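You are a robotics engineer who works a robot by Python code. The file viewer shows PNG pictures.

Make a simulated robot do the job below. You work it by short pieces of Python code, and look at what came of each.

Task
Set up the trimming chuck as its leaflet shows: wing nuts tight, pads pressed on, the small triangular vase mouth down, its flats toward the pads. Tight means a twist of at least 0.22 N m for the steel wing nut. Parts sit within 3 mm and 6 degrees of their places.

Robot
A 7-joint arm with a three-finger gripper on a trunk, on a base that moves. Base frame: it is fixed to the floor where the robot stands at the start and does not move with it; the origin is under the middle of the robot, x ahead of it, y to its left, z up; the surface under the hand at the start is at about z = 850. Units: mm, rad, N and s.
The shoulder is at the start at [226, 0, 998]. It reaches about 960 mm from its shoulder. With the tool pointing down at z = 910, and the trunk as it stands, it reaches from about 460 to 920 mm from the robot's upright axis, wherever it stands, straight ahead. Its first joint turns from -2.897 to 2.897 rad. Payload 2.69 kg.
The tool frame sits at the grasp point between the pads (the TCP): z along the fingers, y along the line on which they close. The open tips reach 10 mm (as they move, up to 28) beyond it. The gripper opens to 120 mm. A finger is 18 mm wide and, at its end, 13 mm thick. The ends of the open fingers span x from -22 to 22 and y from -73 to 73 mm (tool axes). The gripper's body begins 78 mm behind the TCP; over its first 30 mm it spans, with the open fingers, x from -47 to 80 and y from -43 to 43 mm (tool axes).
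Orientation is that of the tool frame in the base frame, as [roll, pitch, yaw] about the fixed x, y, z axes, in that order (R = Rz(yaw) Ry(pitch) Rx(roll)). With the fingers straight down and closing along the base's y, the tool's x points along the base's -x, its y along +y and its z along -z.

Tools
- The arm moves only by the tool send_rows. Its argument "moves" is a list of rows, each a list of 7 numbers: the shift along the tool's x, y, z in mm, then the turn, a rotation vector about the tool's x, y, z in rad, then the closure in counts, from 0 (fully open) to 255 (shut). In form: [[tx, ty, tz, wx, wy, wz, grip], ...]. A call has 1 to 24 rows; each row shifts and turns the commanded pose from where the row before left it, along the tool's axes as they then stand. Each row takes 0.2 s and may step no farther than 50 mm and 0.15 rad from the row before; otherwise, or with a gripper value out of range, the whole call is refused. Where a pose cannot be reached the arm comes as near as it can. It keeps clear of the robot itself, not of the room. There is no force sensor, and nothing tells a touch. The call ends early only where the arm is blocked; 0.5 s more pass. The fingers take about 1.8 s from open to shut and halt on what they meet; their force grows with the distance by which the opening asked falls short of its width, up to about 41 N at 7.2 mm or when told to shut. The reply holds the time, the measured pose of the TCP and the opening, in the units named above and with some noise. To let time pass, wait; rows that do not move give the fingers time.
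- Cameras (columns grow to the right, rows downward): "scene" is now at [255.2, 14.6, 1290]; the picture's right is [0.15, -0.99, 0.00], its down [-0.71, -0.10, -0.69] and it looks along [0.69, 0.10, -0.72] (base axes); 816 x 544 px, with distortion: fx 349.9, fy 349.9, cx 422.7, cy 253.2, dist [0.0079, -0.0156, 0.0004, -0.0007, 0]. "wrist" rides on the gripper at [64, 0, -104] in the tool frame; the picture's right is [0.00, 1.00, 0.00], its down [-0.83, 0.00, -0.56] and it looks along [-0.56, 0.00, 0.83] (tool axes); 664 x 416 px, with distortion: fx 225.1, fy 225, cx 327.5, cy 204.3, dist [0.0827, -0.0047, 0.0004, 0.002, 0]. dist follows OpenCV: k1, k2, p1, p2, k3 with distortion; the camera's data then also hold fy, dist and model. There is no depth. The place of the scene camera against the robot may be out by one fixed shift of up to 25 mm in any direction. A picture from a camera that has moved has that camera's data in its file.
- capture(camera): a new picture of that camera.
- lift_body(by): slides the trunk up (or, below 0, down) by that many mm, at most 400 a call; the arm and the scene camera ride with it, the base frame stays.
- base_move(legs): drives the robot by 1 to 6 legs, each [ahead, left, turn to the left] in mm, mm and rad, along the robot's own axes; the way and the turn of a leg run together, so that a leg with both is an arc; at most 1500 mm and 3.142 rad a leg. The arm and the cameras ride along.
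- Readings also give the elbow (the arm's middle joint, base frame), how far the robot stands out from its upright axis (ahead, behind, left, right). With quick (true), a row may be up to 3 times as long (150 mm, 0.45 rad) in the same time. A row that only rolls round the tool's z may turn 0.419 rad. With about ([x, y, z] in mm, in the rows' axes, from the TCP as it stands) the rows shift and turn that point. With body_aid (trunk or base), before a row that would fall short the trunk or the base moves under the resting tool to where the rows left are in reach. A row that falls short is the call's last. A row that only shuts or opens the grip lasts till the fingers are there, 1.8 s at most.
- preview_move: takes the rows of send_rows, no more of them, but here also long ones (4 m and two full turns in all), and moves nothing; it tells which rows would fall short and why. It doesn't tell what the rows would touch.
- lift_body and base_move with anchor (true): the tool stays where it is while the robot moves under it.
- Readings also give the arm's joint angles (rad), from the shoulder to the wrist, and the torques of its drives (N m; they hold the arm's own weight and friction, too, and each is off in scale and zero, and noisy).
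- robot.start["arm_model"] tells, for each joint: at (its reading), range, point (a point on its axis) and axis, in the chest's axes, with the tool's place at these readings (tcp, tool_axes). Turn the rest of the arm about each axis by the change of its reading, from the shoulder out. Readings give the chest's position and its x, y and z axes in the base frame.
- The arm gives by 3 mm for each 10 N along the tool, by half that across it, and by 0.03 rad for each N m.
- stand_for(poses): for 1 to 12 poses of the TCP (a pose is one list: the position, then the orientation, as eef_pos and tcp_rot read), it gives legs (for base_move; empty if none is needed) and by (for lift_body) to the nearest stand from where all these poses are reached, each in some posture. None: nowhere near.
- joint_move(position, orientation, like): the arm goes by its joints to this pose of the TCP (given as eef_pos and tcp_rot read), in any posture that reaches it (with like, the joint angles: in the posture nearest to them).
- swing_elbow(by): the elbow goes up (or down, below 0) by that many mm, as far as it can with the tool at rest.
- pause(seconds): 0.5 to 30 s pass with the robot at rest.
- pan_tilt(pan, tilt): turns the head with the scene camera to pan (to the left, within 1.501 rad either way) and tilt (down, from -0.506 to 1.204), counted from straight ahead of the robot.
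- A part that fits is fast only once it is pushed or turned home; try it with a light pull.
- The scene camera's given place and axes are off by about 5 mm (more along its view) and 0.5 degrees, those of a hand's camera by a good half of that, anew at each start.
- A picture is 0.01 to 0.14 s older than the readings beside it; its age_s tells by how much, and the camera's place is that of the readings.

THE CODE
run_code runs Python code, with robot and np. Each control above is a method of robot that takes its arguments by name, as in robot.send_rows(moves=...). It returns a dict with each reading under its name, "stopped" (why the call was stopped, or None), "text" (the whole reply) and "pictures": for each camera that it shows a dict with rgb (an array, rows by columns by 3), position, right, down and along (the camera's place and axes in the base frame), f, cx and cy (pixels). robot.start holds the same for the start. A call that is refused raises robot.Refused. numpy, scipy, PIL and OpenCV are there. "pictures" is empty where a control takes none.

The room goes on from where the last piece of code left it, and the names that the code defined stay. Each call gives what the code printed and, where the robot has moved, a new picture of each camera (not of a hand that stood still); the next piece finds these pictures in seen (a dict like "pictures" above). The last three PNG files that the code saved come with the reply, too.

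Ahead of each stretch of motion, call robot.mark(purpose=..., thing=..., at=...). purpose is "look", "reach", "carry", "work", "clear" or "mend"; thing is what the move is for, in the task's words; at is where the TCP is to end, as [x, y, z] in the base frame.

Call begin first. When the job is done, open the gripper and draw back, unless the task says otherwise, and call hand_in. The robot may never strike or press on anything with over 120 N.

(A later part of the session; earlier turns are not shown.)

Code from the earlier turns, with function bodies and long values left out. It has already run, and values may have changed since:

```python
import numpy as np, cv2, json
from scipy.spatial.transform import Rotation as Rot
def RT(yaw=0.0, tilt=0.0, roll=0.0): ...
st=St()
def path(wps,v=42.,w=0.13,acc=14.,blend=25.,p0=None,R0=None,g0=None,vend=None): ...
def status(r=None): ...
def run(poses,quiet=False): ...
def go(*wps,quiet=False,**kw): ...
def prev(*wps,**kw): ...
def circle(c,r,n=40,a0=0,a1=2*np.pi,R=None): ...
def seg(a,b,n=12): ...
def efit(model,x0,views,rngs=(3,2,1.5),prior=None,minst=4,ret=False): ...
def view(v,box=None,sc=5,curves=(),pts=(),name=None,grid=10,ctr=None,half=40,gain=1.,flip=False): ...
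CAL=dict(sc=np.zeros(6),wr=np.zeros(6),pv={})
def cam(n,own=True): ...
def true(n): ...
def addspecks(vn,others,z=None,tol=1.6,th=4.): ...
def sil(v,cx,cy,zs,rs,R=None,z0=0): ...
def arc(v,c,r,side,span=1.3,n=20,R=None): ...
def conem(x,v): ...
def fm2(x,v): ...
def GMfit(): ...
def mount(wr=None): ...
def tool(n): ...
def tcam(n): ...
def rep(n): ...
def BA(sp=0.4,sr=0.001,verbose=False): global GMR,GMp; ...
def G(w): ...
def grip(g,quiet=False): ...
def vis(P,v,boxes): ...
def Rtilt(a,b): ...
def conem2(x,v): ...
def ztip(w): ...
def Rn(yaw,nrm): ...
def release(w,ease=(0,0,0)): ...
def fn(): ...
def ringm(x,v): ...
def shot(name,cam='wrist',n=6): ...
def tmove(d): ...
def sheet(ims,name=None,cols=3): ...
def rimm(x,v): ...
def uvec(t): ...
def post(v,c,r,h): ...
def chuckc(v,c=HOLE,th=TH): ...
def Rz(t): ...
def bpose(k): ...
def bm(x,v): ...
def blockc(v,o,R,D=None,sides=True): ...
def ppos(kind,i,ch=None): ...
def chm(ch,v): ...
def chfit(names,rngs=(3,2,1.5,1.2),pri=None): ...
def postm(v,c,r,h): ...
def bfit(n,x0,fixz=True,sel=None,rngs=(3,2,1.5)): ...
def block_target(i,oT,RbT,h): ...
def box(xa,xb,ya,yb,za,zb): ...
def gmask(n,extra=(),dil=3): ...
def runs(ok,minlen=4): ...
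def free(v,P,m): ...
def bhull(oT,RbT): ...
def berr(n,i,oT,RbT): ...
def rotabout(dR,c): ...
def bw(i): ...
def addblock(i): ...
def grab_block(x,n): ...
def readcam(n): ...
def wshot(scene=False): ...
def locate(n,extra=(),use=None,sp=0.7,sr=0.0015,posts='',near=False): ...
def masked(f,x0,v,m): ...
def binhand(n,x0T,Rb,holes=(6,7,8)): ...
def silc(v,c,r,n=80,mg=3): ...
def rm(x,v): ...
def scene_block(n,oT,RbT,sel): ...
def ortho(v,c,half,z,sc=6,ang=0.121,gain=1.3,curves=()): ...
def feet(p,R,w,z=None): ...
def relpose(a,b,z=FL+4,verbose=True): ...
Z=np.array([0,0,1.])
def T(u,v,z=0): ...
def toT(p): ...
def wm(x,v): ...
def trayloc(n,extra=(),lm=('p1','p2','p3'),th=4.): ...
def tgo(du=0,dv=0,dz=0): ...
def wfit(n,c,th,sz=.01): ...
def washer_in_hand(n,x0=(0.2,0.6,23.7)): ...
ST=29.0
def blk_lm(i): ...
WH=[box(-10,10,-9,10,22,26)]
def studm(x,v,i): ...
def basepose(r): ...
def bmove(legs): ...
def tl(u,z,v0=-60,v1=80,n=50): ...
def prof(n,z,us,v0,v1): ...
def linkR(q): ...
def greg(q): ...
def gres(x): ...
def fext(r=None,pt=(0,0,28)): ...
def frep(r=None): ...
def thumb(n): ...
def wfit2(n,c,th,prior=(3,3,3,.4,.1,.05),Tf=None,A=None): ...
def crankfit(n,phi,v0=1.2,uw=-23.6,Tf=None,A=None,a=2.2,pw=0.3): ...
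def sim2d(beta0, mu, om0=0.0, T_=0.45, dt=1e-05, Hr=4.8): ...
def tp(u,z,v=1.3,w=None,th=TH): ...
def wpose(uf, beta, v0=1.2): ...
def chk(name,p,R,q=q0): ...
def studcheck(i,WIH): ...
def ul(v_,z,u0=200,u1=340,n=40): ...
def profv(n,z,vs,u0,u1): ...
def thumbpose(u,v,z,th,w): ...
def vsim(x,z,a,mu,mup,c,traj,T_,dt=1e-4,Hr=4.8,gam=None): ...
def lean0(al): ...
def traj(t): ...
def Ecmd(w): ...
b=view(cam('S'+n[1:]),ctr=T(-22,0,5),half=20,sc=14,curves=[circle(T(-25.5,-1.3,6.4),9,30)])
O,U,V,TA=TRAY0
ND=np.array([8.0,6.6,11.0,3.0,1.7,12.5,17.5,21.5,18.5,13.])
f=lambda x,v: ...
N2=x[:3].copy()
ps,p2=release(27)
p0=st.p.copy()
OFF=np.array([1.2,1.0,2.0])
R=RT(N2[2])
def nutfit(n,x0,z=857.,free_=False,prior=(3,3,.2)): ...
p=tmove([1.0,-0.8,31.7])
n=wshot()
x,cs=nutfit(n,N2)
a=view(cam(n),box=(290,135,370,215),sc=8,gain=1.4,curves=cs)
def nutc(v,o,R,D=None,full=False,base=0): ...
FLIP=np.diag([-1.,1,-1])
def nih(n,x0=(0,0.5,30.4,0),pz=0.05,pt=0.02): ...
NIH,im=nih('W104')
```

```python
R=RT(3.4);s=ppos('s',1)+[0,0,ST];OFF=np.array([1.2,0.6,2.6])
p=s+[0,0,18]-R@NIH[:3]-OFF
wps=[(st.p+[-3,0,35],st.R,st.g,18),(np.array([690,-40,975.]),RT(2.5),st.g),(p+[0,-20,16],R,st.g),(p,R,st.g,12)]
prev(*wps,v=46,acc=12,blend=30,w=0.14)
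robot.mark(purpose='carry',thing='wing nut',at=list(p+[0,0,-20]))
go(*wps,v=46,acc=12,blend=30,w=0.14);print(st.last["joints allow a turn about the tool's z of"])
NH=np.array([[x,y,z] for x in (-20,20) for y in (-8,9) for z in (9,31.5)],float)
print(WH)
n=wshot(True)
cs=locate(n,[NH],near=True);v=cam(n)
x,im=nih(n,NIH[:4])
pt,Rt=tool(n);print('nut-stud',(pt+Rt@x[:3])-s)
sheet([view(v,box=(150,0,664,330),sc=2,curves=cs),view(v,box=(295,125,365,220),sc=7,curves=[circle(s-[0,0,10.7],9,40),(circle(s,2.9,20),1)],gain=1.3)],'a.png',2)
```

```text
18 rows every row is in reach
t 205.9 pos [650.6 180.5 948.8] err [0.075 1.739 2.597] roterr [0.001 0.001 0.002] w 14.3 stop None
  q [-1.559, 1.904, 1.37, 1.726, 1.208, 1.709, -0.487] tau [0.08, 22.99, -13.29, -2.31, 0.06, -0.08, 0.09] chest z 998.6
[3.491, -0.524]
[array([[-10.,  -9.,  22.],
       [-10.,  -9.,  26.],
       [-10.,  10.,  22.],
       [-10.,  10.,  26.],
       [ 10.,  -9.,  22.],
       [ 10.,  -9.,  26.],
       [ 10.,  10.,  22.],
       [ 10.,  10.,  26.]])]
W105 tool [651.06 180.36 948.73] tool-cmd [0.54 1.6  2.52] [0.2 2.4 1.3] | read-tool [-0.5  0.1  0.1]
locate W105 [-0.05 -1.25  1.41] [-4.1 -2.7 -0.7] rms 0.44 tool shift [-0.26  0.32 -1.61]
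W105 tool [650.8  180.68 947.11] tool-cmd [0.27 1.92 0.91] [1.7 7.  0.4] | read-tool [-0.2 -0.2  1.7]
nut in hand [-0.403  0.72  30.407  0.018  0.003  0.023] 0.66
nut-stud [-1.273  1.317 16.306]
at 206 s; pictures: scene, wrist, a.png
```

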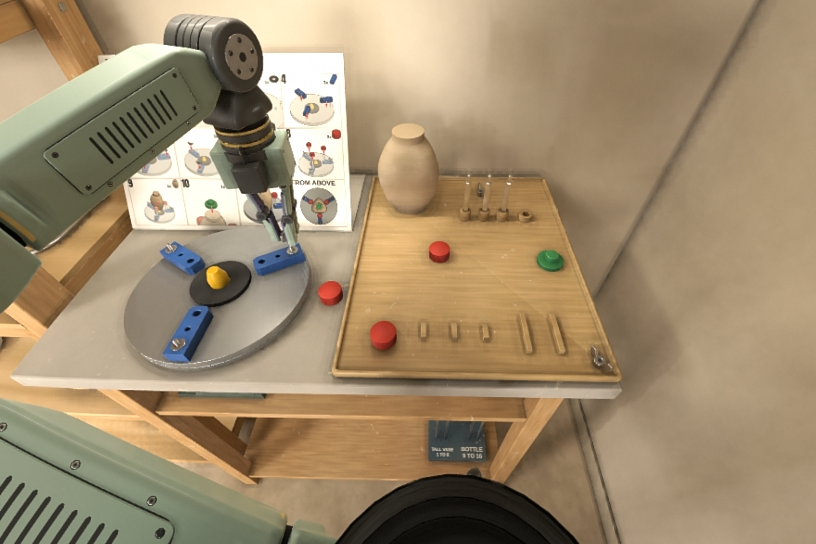

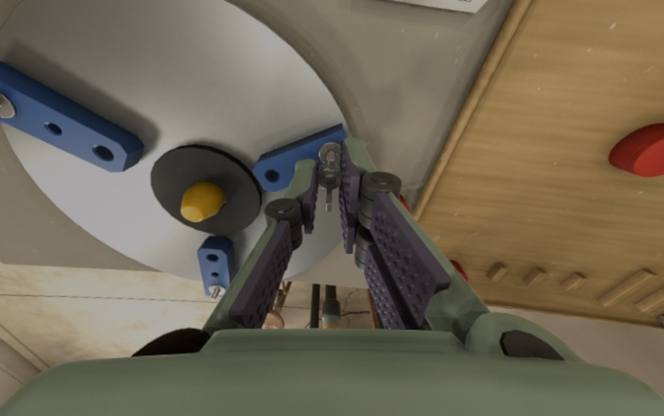

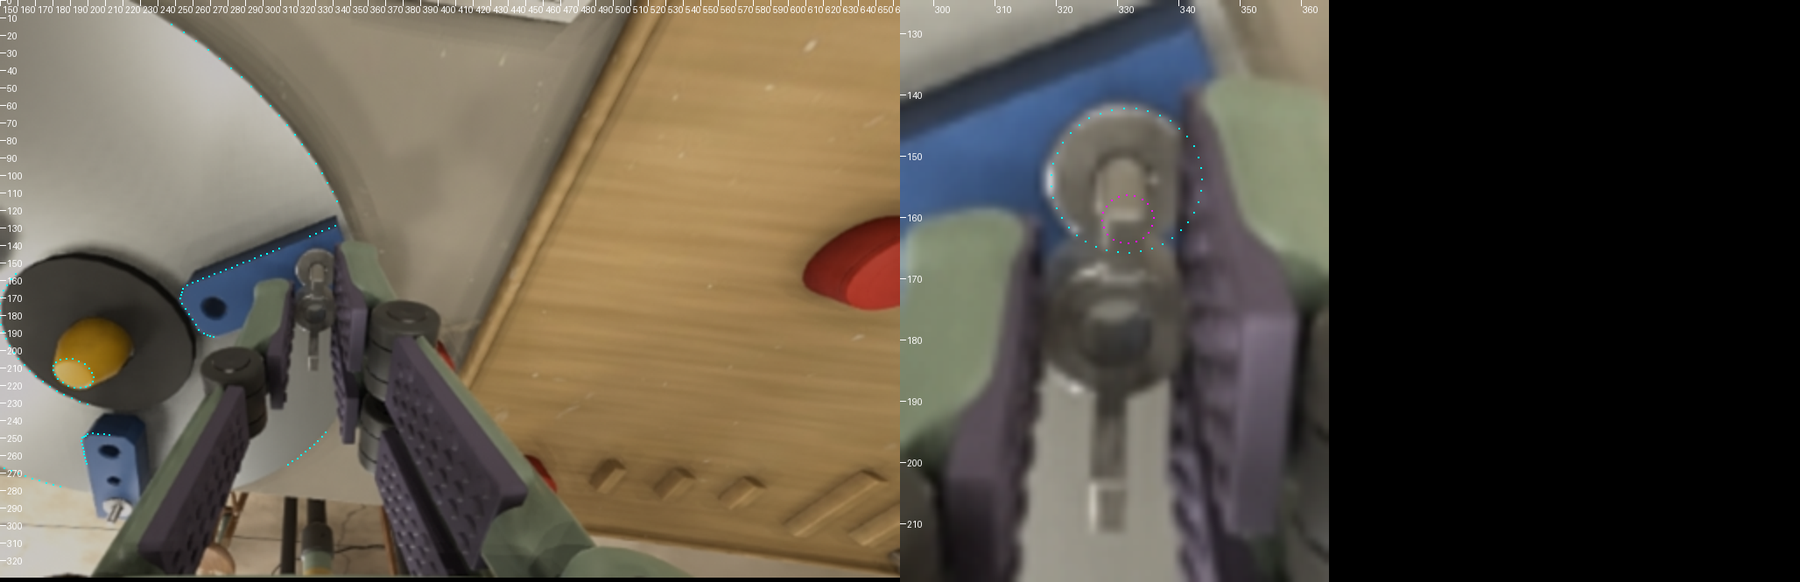

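```python
def studloc(n,i,nihv,dz=-0.6,show=True):
    CAL['pv'][n]=0.5*readcam(n);v=cam(n);s=ppos('s',i)+[0,0,ST];m=gmask(n,[NH]);pt,Rt=tool(n);zw=s[2]-10.7-dz
    P0=circle([s[0],s[1],zw],8.9,60);ok=free(v,P0,m);rs_=runs(ok,3)
    def f(x,v):
        P=circle([x[0],x[1],zw],x[2],60);(A,B),_=sil(v,x[0],x[1],zw+np.linspace(0.5,6,6),np.full(6,2.95))
        return [(P[k],None) for k in rs_]+[(A,None),(B,None)]
    x,rms=efit(f,[s[0],s[1],8.9],[v],(3,2,1.5),prior=[3,3,.15]);e=pt+Rt@nihv[:3]-np.r_[x[:2],s[2]-dz];print('local: stud shift',(x[:2]-s[:2]).round(2),'R',x[2].round(2),round(rms,2),'nut-stud',e.round(2))
    return e,view(v,box=(295,125,365,200),sc=9,curves=[c for c,_ in f(x,v)],gain=1.3)
e,im=studloc('W105',1,NIH);im.save('a.png')
```

```text
local: stud shift [-12.56  -3.62] R 8.9 0.4 nut-stud [11.83  4.63 17.32]
at 206 s; pictures: a.png
```

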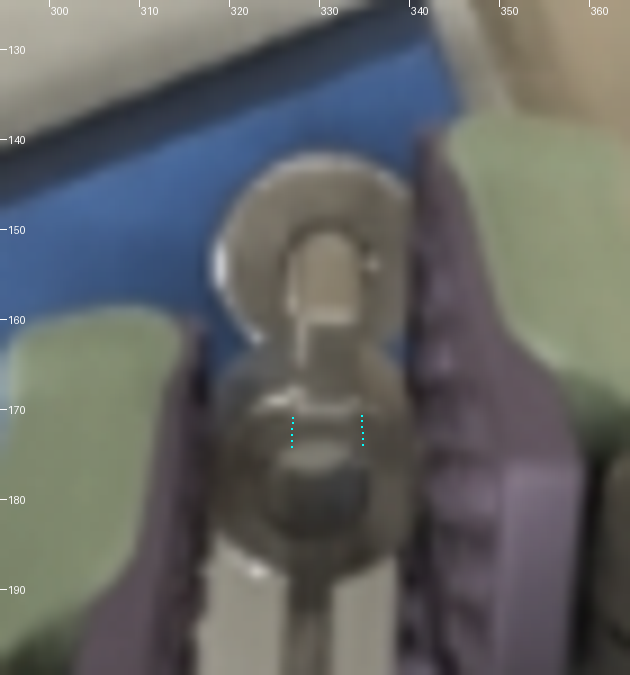

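```python
def studloc(n,i,nihv,dz=-0.6,a0=-2.2,a1=0.7):
    CAL['pv'][n]=0.5*readcam(n);v=cam(n);s=ppos('s',i)+[0,0,ST];pt,Rt=tool(n);zw=s[2]-10.7-dz
    def f(x,v):
        c=np.array([x[0],x[1],zw]);return [(circle(c,x[2],40,a0,a1,Rt),None),(circle(c,3.2,14,-1.5,1.5,Rt),None)]
    x,rms=efit(f,[s[0],s[1],8.9],[v],(3,2,1.5),prior=[3,3,.1]);e=pt+Rt@nihv[:3]-np.r_[x[:2],s[2]-dz];print('local: stud shift',(x[:2]-s[:2]).round(2),'R',x[2].round(2),round(rms,2),'nut-stud',e.round(2))
    return e,view(v,box=(295,125,365,200),sc=9,curves=[c for c,_ in f(x,v)],gain=1.3)
e,im=studloc('W105',1,NIH);im.save('a.png')
```

```text
local: stud shift [ 0.07 -0.09] R 9.4 0.37 nut-stud [-0.81  1.1  17.32]
at 206 s; pictures: a.png
```

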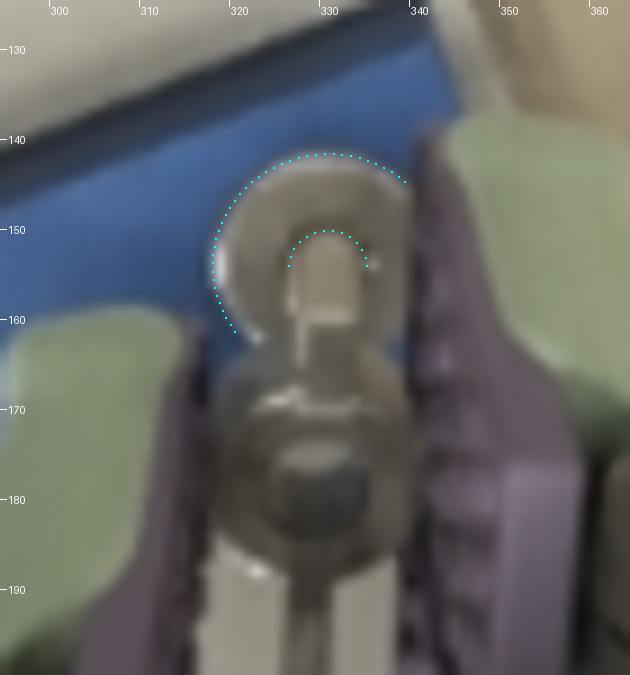

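```python
p=st.p+[0.8,-1.1,-16.3]
go((p+[0,0,8],st.R,st.g),(p,st.R,st.g,4),v=7,acc=3,blend=3);frep()
n=wshot(True)
e,im=studloc(n,1,NIH,a0=-1.7,a1=0.6)
sheet([im,view(cam('S'+n[1:]),ctr=ppos('s',1)+[0,0,30],half=22,sc=14)],'a.png',2)
```

```text
t 207.2 pos [651.6 178.1 934.3] err [0.275 0.439 4.397] roterr [0.001 0.001 0.001] w 14.3 stop None
  q [-1.557, 1.887, 1.389, 1.745, 1.227, 1.686, -0.496] tau [-0.34, 22.02, -12.95, -2.57, 0.0, 0.01, 0.1] chest z 998.6
F(u,v,z) [-0.  -0.4  0.8] [-0.17 -0.17  0.47 -0.33  0.06  0.03  0.02]
W106 tool [652.41 178.64 934.82] tool-cmd [1.08 0.98 4.91] [1.3 1.  0.7] | read-tool [-0.8 -0.5 -0.5]
local: stud shift [-0.26 -0.66] R 9.87 0.55 nut-stud [ 0.91 -0.02  3.41]
at 207 s; pictures: scene, wrist, a.png
```

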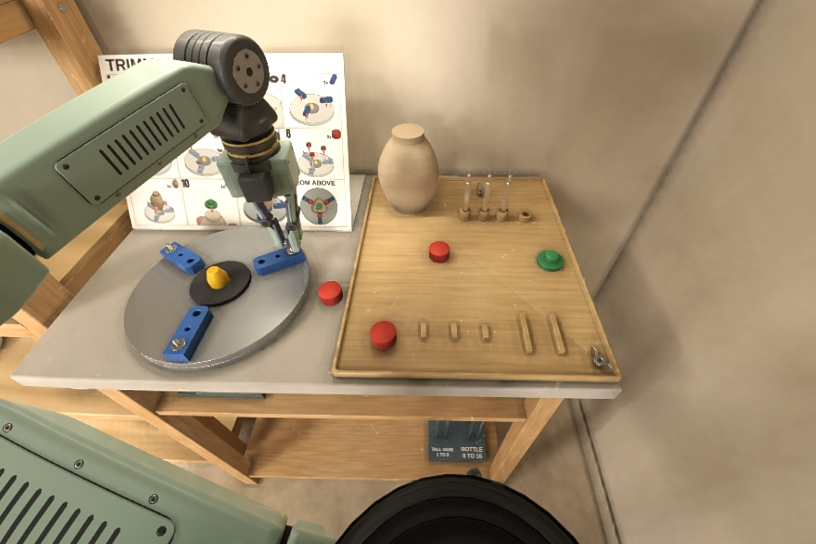

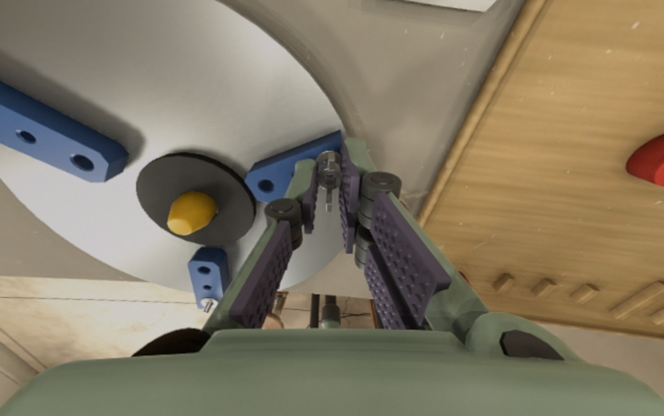

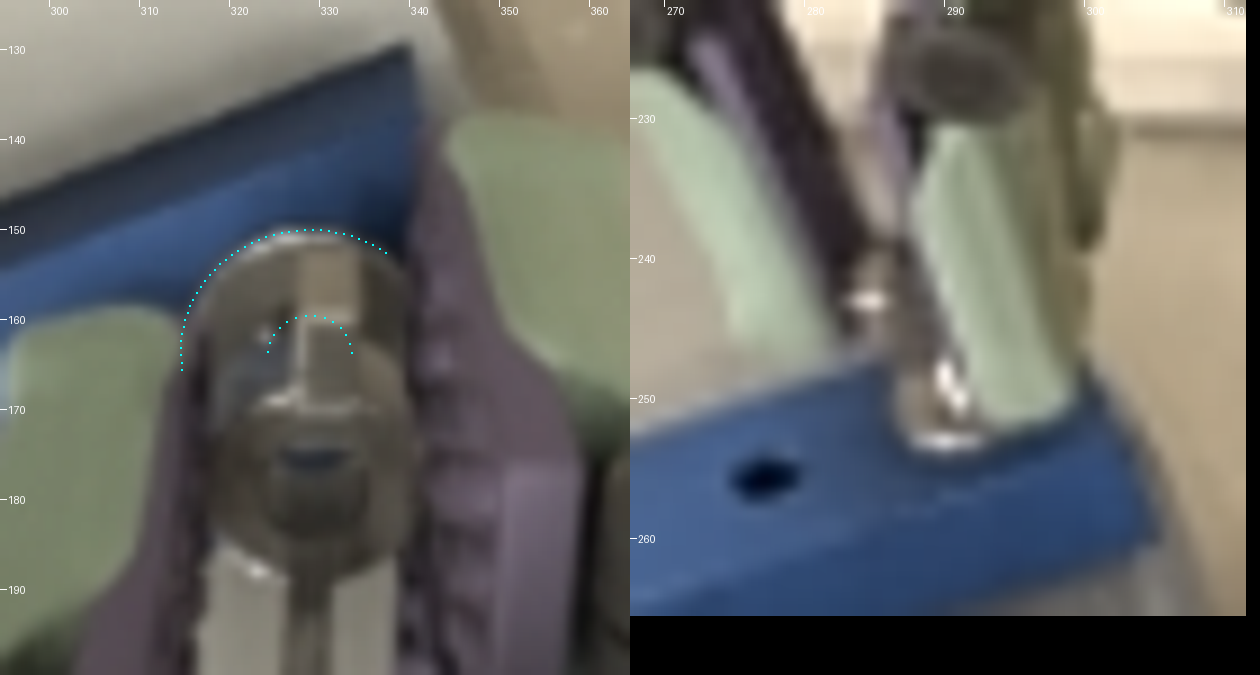

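```python
p=st.p+[-0.5,0.4,-6.5]
go((st.p+[-0.5,0.4,-1.5],st.R,st.g),(p,st.R,st.g),v=2,acc=2,blend=0);frep()
n=wshot(True);cs=locate(n,[NH],near=False)
pt,Rt=tool(n);print('nut-stud',(pt+Rt@NIH[:3])-s)
x,im=nih(n,NIH[:4])
sheet([view(cam(n),box=(295,135,365,220),sc=8,gain=1.3),view(cam('S'+n[1:]),ctr=ppos('s',1)+[0,0,30],half=22,sc=14)],'a.png',2)
```

```text
t 208.3 pos [650.8 178.6 926.2] err [-0.025  0.539  2.797] roterr [0.001 0.001 0.001] w 14.3 stop None
  q [-1.559, 1.878, 1.4, 1.754, 1.237, 1.677, -0.499] tau [-0.42, 22.07, -13.5, -2.43, -0.17, 0.02, 0.1] chest z 998.6
F(u,v,z) [ 0.3  0.1 -0.1] [-0.25 -0.15 -0.04 -0.29 -0.11  0.03  0.02]
W107 tool [651.21 179.57 926.55] tool-cmd [0.39 1.51 3.15] [1.1 1.4 0.5] | read-tool [-0.4 -1.  -0.3]
locate W107 [ 0.91 -1.6  -0.51] [-3.6 -1.9 -0.6] rms 0.45 tool shift [ 1.38 -0.34 -0.24]
W107 tool [652.59 179.24 926.3 ] tool-cmd [1.77 1.18 2.9 ] [ 2.   5.4 -0.1] | read-tool [-1.8 -0.6 -0.1]
nut-stud [ 0.703 -0.064 -4.499]
nut in hand [ 0.161  0.23  30.404  0.015  0.022  0.04 ] 0.56
at 208 s; pictures: scene, wrist, a.png
```

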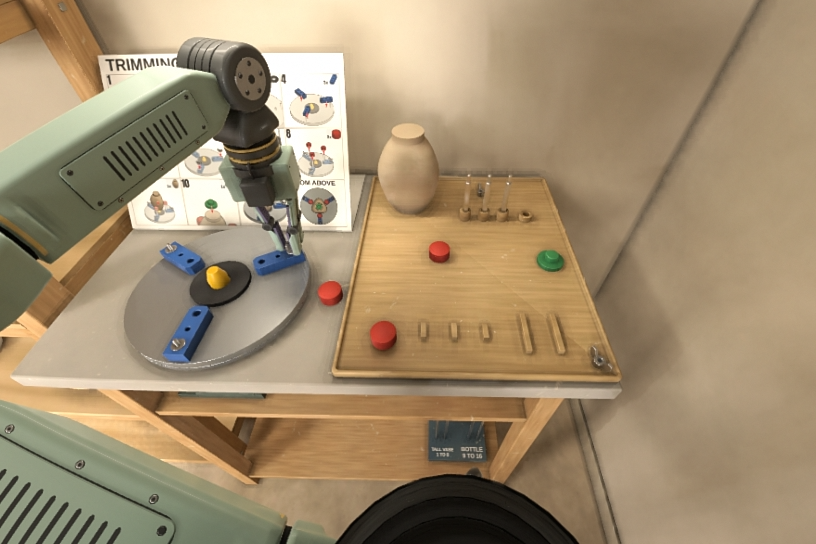

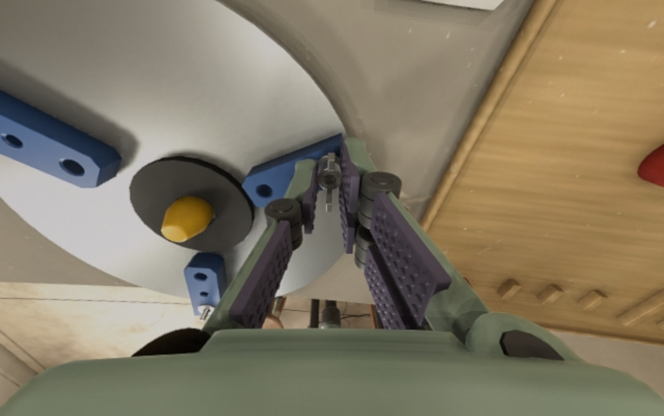

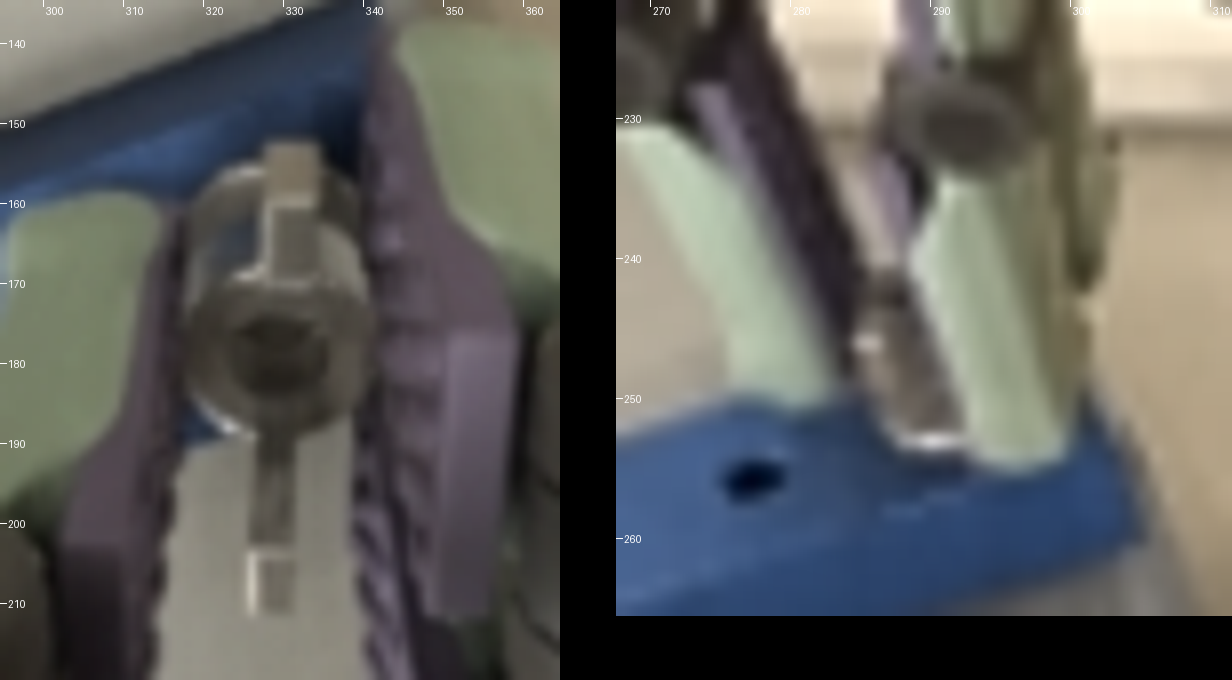

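```python
go((st.p+[0,0,-4.5],st.R,st.g),v=2,acc=2);frep()
n=wshot();pt,Rt=tool(n);print('nut-stud',(pt+Rt@NIH[:3])-s)
view(cam(n),box=(295,135,365,220),sc=8,gain=1.3,name='a.png')
```

```text
t 209.1 pos [651.2 179.2 925.3] err [0.375 1.139 6.397] roterr [ 0.002 -0.001  0.002] w 14.3 stop None
  q [-1.559, 1.876, 1.403, 1.756, 1.239, 1.674, -0.499] tau [0.09, 18.72, -9.59, -1.17, -0.14, -0.1, 0.07] chest z 998.7
F(u,v,z) [-0.3  0.3 11. ] [ 0.26 -3.51  3.88  0.94 -0.08 -0.09 -0.01]
W108 tool [652.13 179.34 925.98] tool-cmd [1.3  1.28 7.07] [1.9 0.2 0.9] | read-tool [-0.9 -0.1 -0.7]
nut-stud [ 0.397  0.036 -4.828]
at 209 s; pictures: scene, wrist, a.png
```

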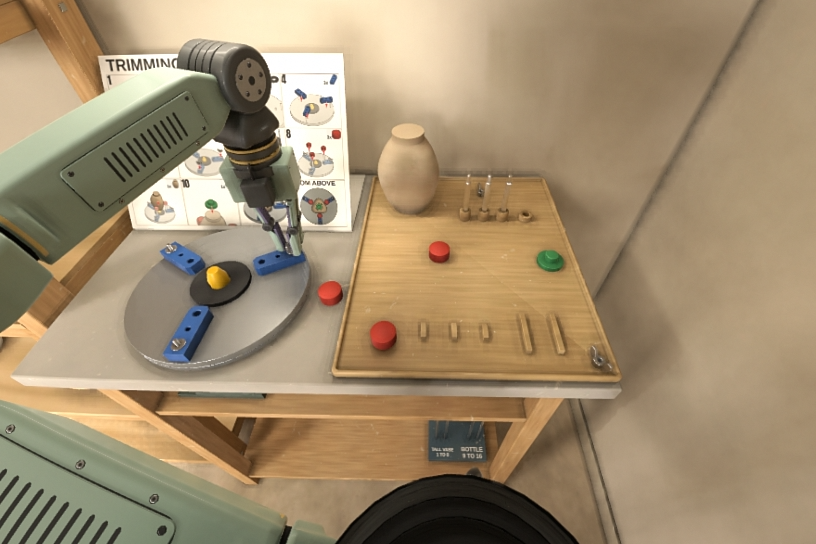

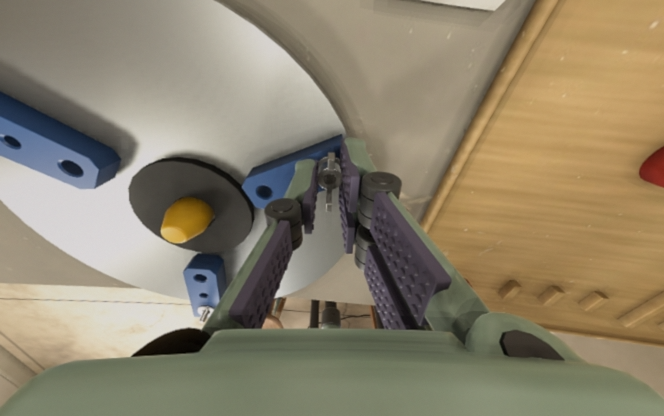

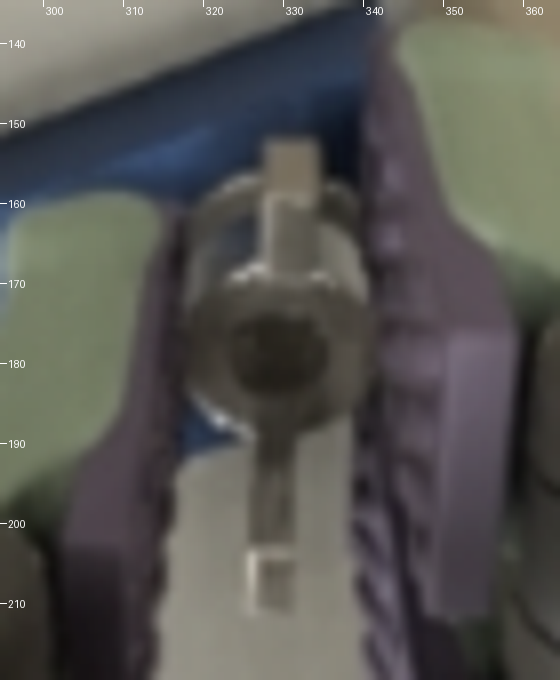

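```python
def turnrows(ang,vmax=0.41,g=None,g1=None):
    a=abs(ang);n=1
    while True:
        w=np.minimum(np.minimum(np.arange(1,n+1)*0.5,np.arange(n,0,-1)*0.5),1.) if n>2 else np.ones(n)
        if w.sum()*vmax>=a: break
        n+=1
    d=np.sign(ang)*w/w.sum()*a;g=st.g if g is None else g
    return [[0,0,0,0,0,float(x),int(g)] for x in d]
def sendabout(rows,about,quiet=False):
    about=np.array(about,float)
    for i in range(0,len(rows),24):
        ch=rows[i:i+24];r=robot.send_rows(moves=ch,about=[float(x) for x in about]);st.last=r
        c=st.p+st.R@about
        for row in ch: c=c+st.R@np.array(row[:3],float);st.R=st.R@Rot.from_rotvec(row[3:6]).as_matrix()
        st.p=c-st.R@about;st.g=int(ch[-1][6])
        st.log.append((st.p.copy(),st.R.copy(),st.g,{k:v for k,v in r.items() if k!='pictures'}))
        if r['stopped']: print('STOPPED',r['text']);break
    if not quiet: status();frep()
    return r
AX=[-0.25,0.65,0]
rows=turnrows(np.pi);print(len(rows),rows[2])
print(robot.preview_move(moves=rows,about=AX)['text'])
robot.mark(purpose='work',thing='wing nut',at=list(st.p))
r=sendabout(rows,AX)
n=wshot(True);pt,Rt=tool(n);print('nut-stud',(pt+Rt@NIH[:3])-s)
x,im=nih(n,NIH[:4])
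sheet([view(cam(n),box=(295,135,365,220),sc=8,gain=1.3),view(cam('S'+n[1:]),ctr=ppos('s',1)+[0,0,30],half=22,sc=14)],'a.png',2)
```

```text
9 [0, 0, 0, 0, 0, 0.39269908169872414, 238]
every row is in reach
t 211.3 pos [650.8 178.1 924.8] err [0.126 1.424 5.897] roterr [ 0.001 -0.002  0.002] w 14.0 stop None
  q [-1.548, 1.81, 1.353, 1.763, 1.292, 1.731, 2.616] tau [0.51, 20.52, -11.93, -0.87, -0.81, -0.27, 0.15] chest z 1000.1
F(u,v,z) [0.1 2.7 5.2] [ 0.68 -2.07  1.65  0.54 -0.79 -0.32  0.07]
W109 tool [651.47 178.13 925.1 ] tool-cmd [0.8  1.45 6.2 ] [ 1.2 -2.2  2.8] | read-tool [-0.7 -0.  -0.3]
nut-stud [-0.042  0.289 -5.7  ]
nut in hand [-0.171  0.487 30.4    0.022  0.    -0.01 ] 0.53
at 211 s; pictures: scene, wrist, a.png
```

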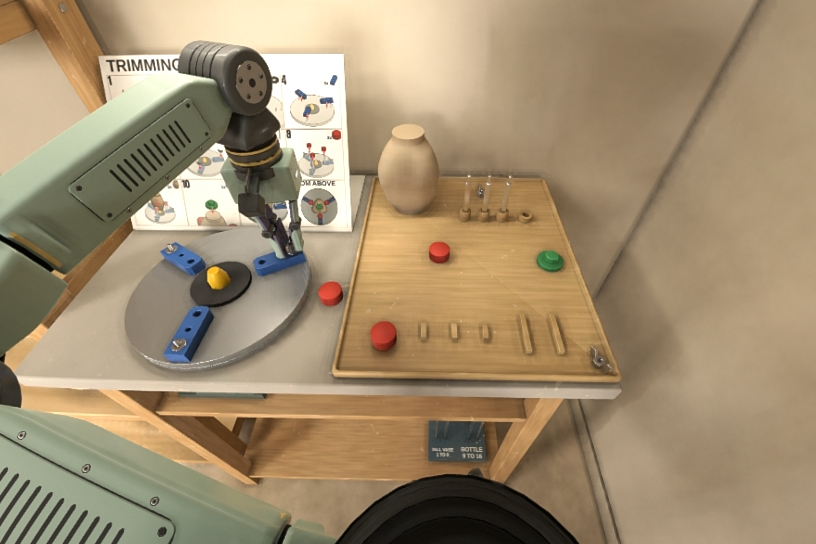

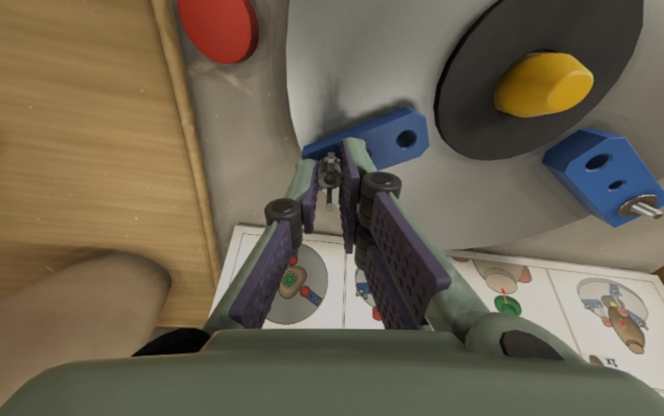

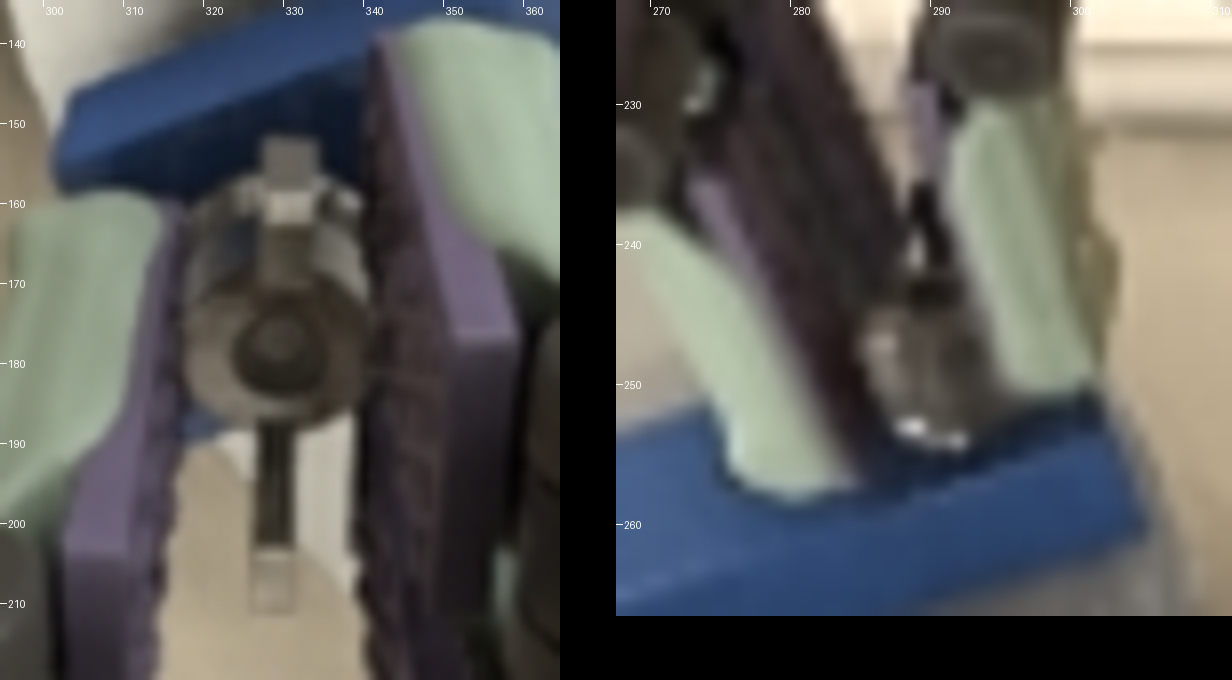

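```python
GT=G(10);GO=G(43)
def rewind(ang=np.pi,dz=0.,quiet=True):
    rows=[[0,0,0,0,0,0,GO]]+turnrows(-ang,g=GO)
    if dz: rows+=[[0,0,dz,0,0,0,GO]]
    return rows+[[0,0,0,0,0,0,GT]]
def nutdepth(n,x0=(0,0.5,30.4,0)):
    t=tcam(n);f=lambda x,v:[(c,None) for c in nutc(v,np.array(x[:3]),Rz(x[3])@FLIP)]
    x,rms=efit(f,x0,[t],(4,2.5,1.5),prior=[.1,1,3,.3]);pt,Rt=tool(n);print('nut in hand',x.round(2),round(rms,2),'nut bottom z',(pt+Rt@x[:3])[2].round(2),'tool z',pt[2].round(2))
    return x,view(t,(305,148,355,215),9,gain=1.5)
robot.mark(purpose='work',thing='wing nut',at=list(st.p))
x,im0=nutdepth('W109',(-0.2,0.5,30.4,0))
sendabout(rewind(),AX)
n=wshot();x,im1=nutdepth(n,(-0.2,0.5,29,0))
sendabout(turnrows(np.pi),AX)
n=wshot();x,im2=nutdepth(n,(-0.2,0.5,29,0))
sheet([im0,im1,im2],'a.png',3)
```

```text
nut in hand [-0.17  0.51 30.54  0.03] 0.53 nut bottom z 894.56 tool z 925.1
t 216.0 pos [651.9 178.2 921.5] err [1.075 0.139 2.597] roterr [ 0.002 -0.001  0.003] w 14.0 stop None
  q [-1.567, 1.916, 1.443, 1.765, 1.21, 1.623, -0.489] tau [0.36, 22.62, -13.75, -1.86, -0.94, -0.25, 0.1] chest z 1000.4
F(u,v,z) [ 0.7  2.8 -1.5] [ 0.53  0.68 -0.43  0.66 -0.89 -0.23  0.02]
W110 tool [652.22 179.21 921.8 ] tool-cmd [1.4  1.15 2.9 ] [ 2.1 -0.9  2.9] | read-tool [-0.3 -1.  -0.3]
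nut in hand [-0.22  0.5  28.75  0.01] 0.59 nut bottom z 893.05 tool z 921.8
t 218.2 pos [650.2 178.1 922.2] err [-0.474  1.424  3.297] roterr [ 0.004 -0.004  0.   ] w 14.0 stop None
  q [-1.548, 1.798, 1.342, 1.77, 1.306, 1.74, 2.613] tau [0.42, 22.18, -13.48, -0.93, -1.48, 0.59, 0.16] chest z 997.6
F(u,v,z) [ 4.   3.9 -0.6] [ 0.59 -0.4   0.12  0.37 -1.48  0.54  0.08]
W111 tool [650.81 178.83 922.12] tool-cmd [0.14 2.15 3.21] [ 3.8 -4.1  0.5] | read-tool [-0.6 -0.7  0.1]
nut in hand [-0.18  0.75 28.58  0.01] 0.44 nut bottom z 893.54 tool z 922.12
at 218 s; pictures: scene, wrist, a.png
```

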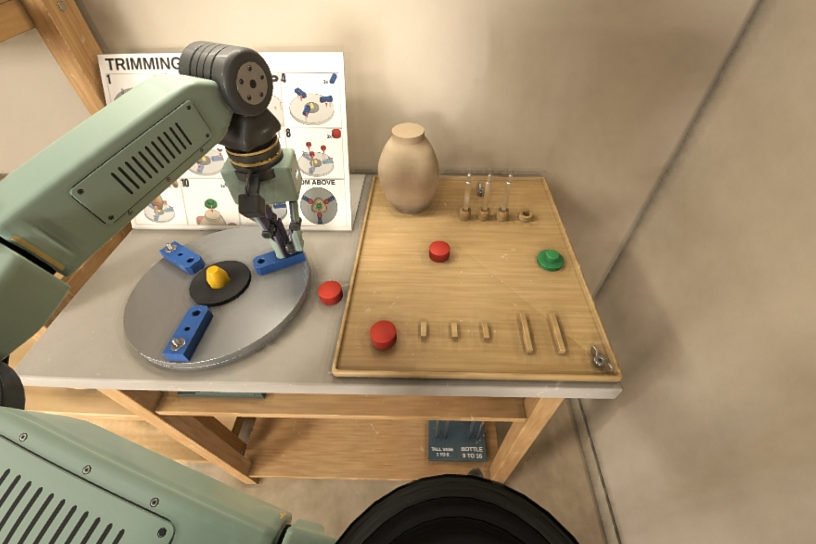

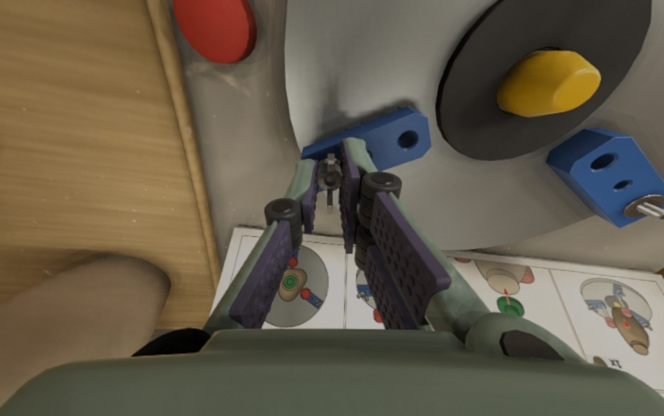

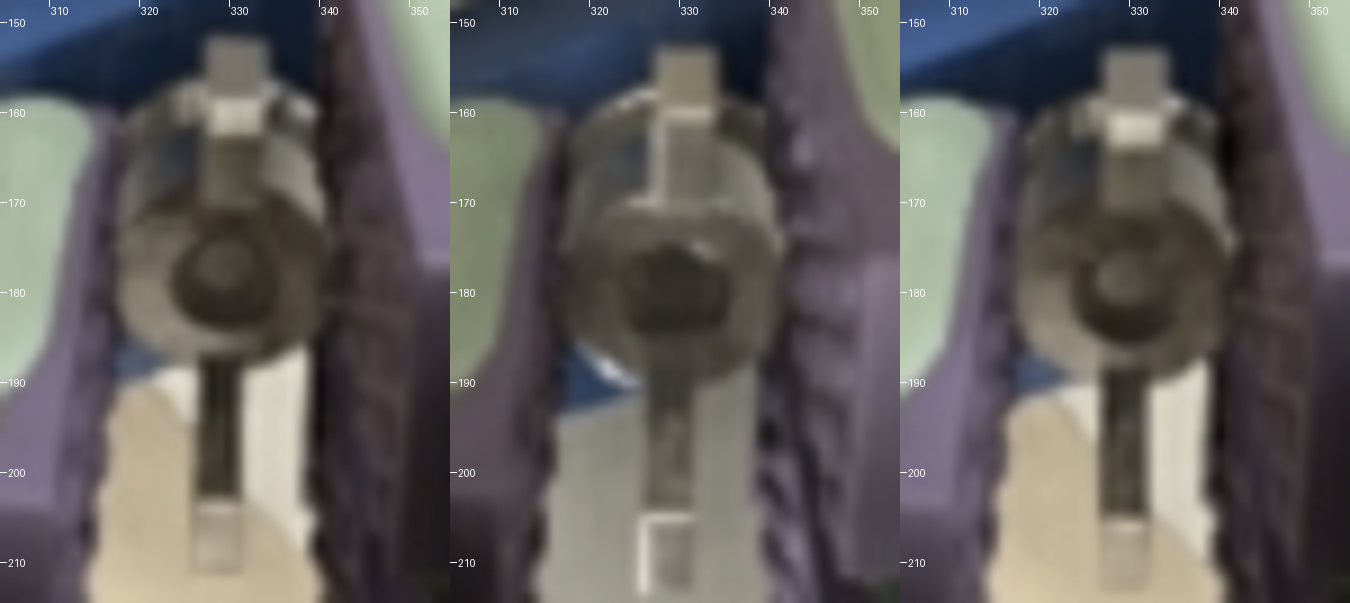

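```python
for n in ['W109','W111']:
    locate(n,[NH],near=False);x,_=nutdepth(n,(-0.2,0.6,29.5,0))
def studtop(n,x):
    t=tcam(n);f=lambda y,v:[(circle([x[0],x[1],y[0]],y[1],16,np.pi/2+0.3,1.5*np.pi-0.3),None)]
    y,rms=efit(f,[x[2]-7,2.2],[t],(2.5,2,1.5),prior=[3,.05],minst=1.5);print('stud top above nut bottom',(x[2]-y[0]).round(2),y,rms);return view(t,(318,168,340,190),20,[c for c,_ in f(y,t)],gain=2.2)
sheet([studtop('W109',[-0.17,0.51,30.54]),studtop('W111',[-0.18,0.75,28.58]),view(tcam('W108'),(318,168,340,190),20,gain=2.2),view(tcam('W110'),(318,168,340,190),20,gain=2.2)],'a.png',4)
```

```text
locate W109 [-0.21 -0.04  0.52] [0.8 0.8 0.8] rms 0.41 tool shift [ 0.2  -0.06 -0.5 ]
W109 tool [651.68 178.07 924.6 ] tool-cmd [1.   1.39 5.7 ] [ 2.  -1.1  2.6] | read-tool [-0.9  0.   0.2]
nut in hand [-0.16  0.51 30.54  0.03] 0.53 nut bottom z 894.06 tool z 924.6
locate W111 [-1.16  0.37  0.7 ] [-0.6  0.4  3.4] rms 0.43 tool shift [ 1.03 -0.87 -0.33]
W111 tool [651.84 177.96 921.79] tool-cmd [1.17 1.29 2.89] [ 6.1 -4.1 -2.2] | read-tool [-1.6  0.1  0.4]
nut in hand [-0.17  0.76 28.6   0.01] 0.43 nut bottom z 893.19 tool z 921.79
stud top above nut bottom 6.45 [24.093  2.184] 0.15370515136815893
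stud top above nut bottom 6.86 [21.718  2.19 ] 0.10151168881706689
at 218 s; pictures: a.png
```

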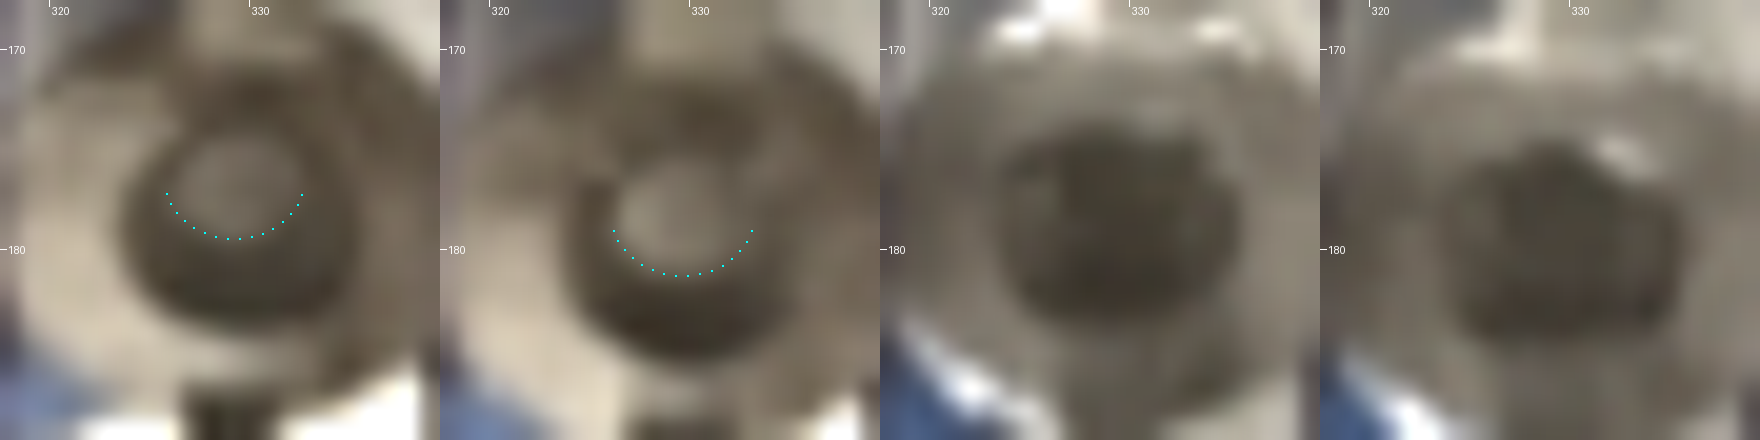

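```python
def rewind(ang=np.pi,d=(0,0,0),gt=None):
    """open, wind back, close; d is a world shift made while the fingers open"""
    rows=turnrows(-ang,g=GO);rows[-1][6]=G(29);t=st.R.T@np.array(d,float)
    first=[[0,0,0,0,0,0,G(29)]]
    if np.linalg.norm(t)>0: first+=[[float(t[0]),float(t[1]),float(t[2]),0,0,0,GO]]
    return first+rows+[[0,0,0,0,0,0,GT if gt is None else gt]]
def cycle(d=(0,0,0),ang=np.pi,back=np.pi,quiet=False):
    return sendabout(rewind(back,d)+turnrows(ang,g=GT),AX,quiet)
robot.mark(purpose='work',thing='wing nut',at=list(st.p))
cycle(0.35*U+0.5*V-0.6*Z);cycle()
n=wshot();locate(n,[NH],near=False);x,im2=nutdepth(n,(-0.2,0.5,29,0))
sheet([im2,studtop(n,x)],'a.png',3)
```

```text
t 224.7 pos [651.5 178.5 918.7] err [0.539 1.285 0.397] roterr [ 0.005  0.    -0.004] w 14.6 stop None
  q [-1.543, 1.778, 1.339, 1.772, 1.319, 1.752, 2.613] tau [0.77, 23.72, -15.58, -1.46, -0.46, -0.44, 0.11] chest z 1000.8
F(u,v,z) [-1.1  2.  -4.3] [ 0.94  1.02 -1.94 -0.38 -0.44 -0.5   0.03]
t 230.8 pos [651.7 178.6 918.7] err [0.739 1.385 0.397] roterr [-0.003  0.001  0.001] w 14.4 stop None
  q [-1.546, 1.801, 1.354, 1.765, 1.297, 1.733, 2.618] tau [-0.35, 25.2, -16.68, -2.54, -0.07, -0.23, 0.06] chest z 999.2
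F(u,v,z) [-0.8  0.  -8.3] [-0.18  2.57 -3.08 -1.23 -0.04 -0.29 -0.02]
W112 tool [651.54 178.34 919.54] tool-cmd [0.58 1.12 1.24] [-2.1  2.4  0.4] | read-tool [ 0.2  0.3 -0.8]
locate W112 [-0.46  0.89 -0.77] [0.4 0.4 3.4] rms 0.43 tool shift [ 0.36 -0.31  1.1 ]
W112 tool [651.9  178.02 920.65] tool-cmd [0.94 0.81 2.34] [-0.1  3.4 -2.2] | read-tool [-0.2  0.6 -1.9]
nut in hand [-0.16  0.68 28.31 -0.07] 0.49 nut bottom z 892.34 tool z 920.65
stud top above nut bottom 8.44 [19.868  2.201] 0.42012017271392016
at 231 s; pictures: scene, wrist, a.png
```

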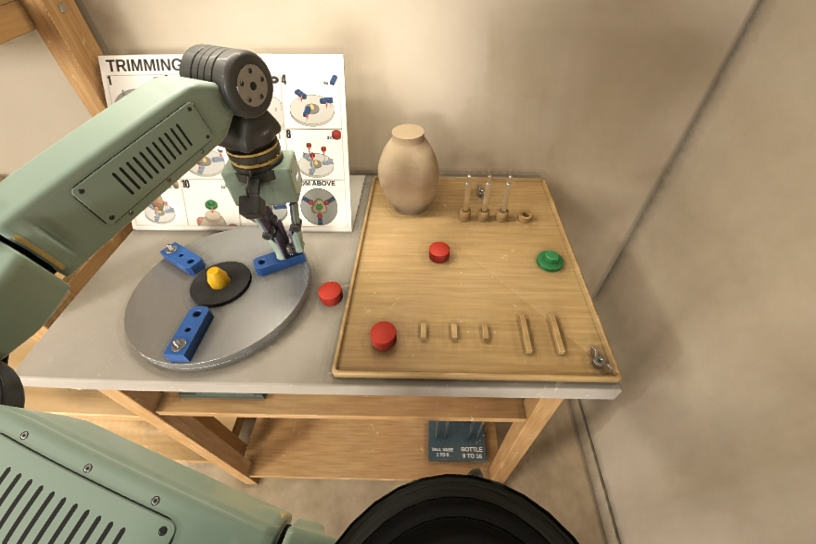

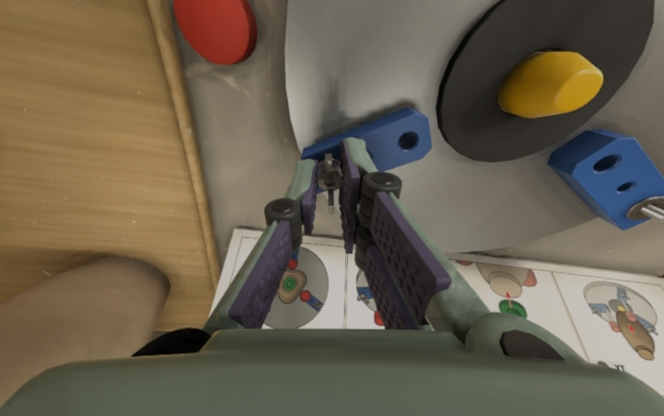

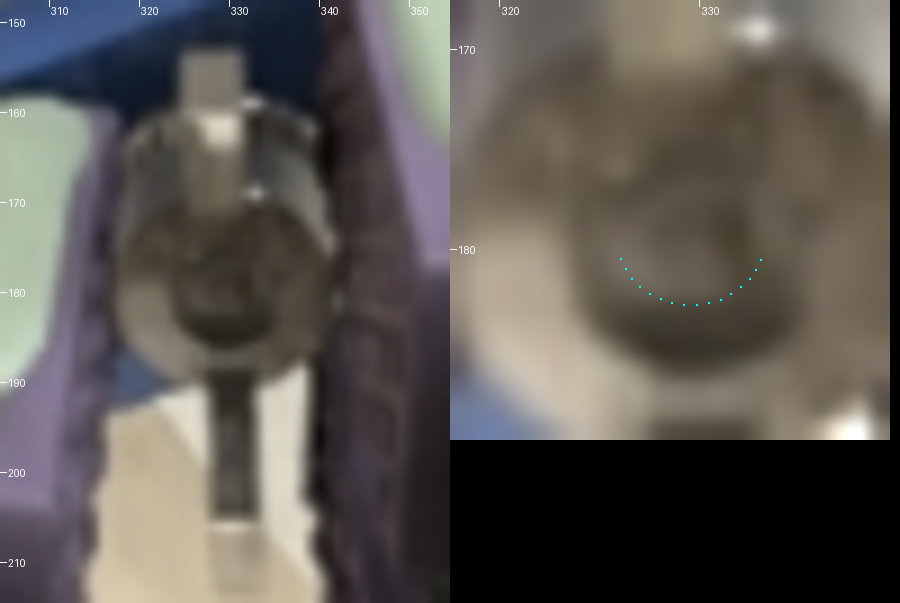

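```python
def gap(n,x):
    t=tcam(n);f=lambda y,v:[(circle([x[0],x[1],y[0]],9.25,10,0.3,0.85),None),(circle([x[0],x[1],y[0]],9.25,10,-0.85,-0.3),None)]
    y,rms=efit(f,[x[2]+3.5],[t],(2.5,2,1.5),prior=[5],minst=2);print(n,'washer below nut bottom',(y[0]-x[2]).round(2),'washer z in tool',y.round(2),round(rms,2));return view(t,(313,150,345,175),11,[c for c,_ in f(y,t)]+[(circle(x[:3],7.35,20,-1.3,1.3),1)],gain=1.8)
ims=[]
for n in ['W107','W108','W110','W109','W111','W112']:
    x,_=nutdepth(n,(-0.2,0.6,29.5,0));ims.append(gap(n,x))
sheet(ims,'a.png',3)
```

```text
nut in hand [-0.24  0.55 30.35  0.02] 0.63 nut bottom z 895.96 tool z 926.3
W107 washer below nut bottom 6.23 washer z in tool [36.58] 0.28
nut in hand [-0.21  0.51 30.58  0.02] 0.63 nut bottom z 895.39 tool z 925.98
W108 washer below nut bottom 3.81 washer z in tool [34.4] 0.37
nut in hand [-0.22  0.5  28.75  0.01] 0.59 nut bottom z 893.05 tool z 921.8
W110 washer below nut bottom 3.66 washer z in tool [32.41] 0.26
nut in hand [-0.16  0.51 30.54  0.03] 0.53 nut bottom z 894.06 tool z 924.6
W109 washer below nut bottom 3.36 washer z in tool [33.9] 0.37
nut in hand [-0.17  0.76 28.6   0.01] 0.43 nut bottom z 893.19 tool z 921.79
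W111 washer below nut bottom 3.17 washer z in tool [31.77] 0.36
nut in hand [-0.16  0.67 28.29 -0.07] 0.48 nut bottom z 892.35 tool z 920.65
W112 washer below nut bottom 2.07 washer z in tool [30.37] 0.31
at 231 s; pictures: a.png
```

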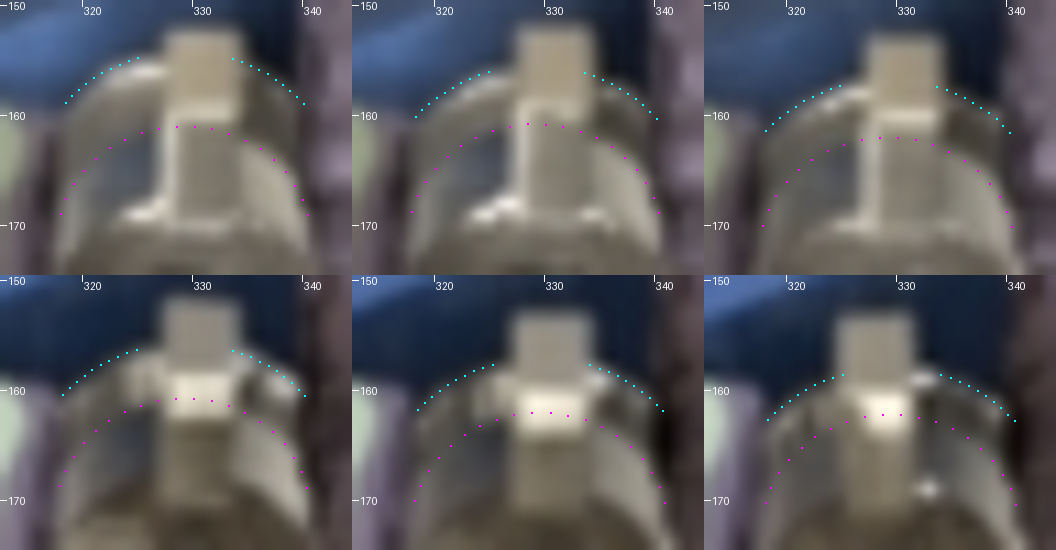

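```python
robot.mark(purpose='work',thing='wing nut',at=list(st.p))
cycle(back=np.pi+0.07)
def tq(r=None): return (r or st.last)['joint torques'][6]-0.08
def nutlook():
    n=wshot();x,im=nutdepth(n,(-0.2,0.6,29,0));sheet([im,gap(n,x),studtop(n,x)],'a.png',3);return x
x=nutlook()
```

```text
t 236.5 pos [650.6 176.4 923.2] err [-0.41  -0.811  4.897] roterr [-0.002 -0.001 -0.006] w 14.4 stop None
  q [-1.546, 1.796, 1.349, 1.765, 1.302, 1.738, 2.553] tau [-1.42, 24.08, -14.39, -1.56, 0.02, 1.0, 0.08] chest z 999.5
F(u,v,z) [ 3.2 -1.4 -4.1] [-1.25  1.42 -0.78 -0.3   0.05  0.94 -0.  ]
W113 tool [651.05 177.69 922.37] tool-cmd [0.04 0.48 4.07] [-1.8 -0.8 -5.4] | read-tool [-0.4 -1.3  0.8]
nut in hand [-0.17  0.7  29.56 -0.09] 0.54 nut bottom z 892.81 tool z 922.37
W113 washer below nut bottom 2.55 washer z in tool [32.11] 0.3
stud top above nut bottom 7.98 [21.578  2.184] 0.21017093106930662
at 236 s; pictures: scene, wrist, a.png
```

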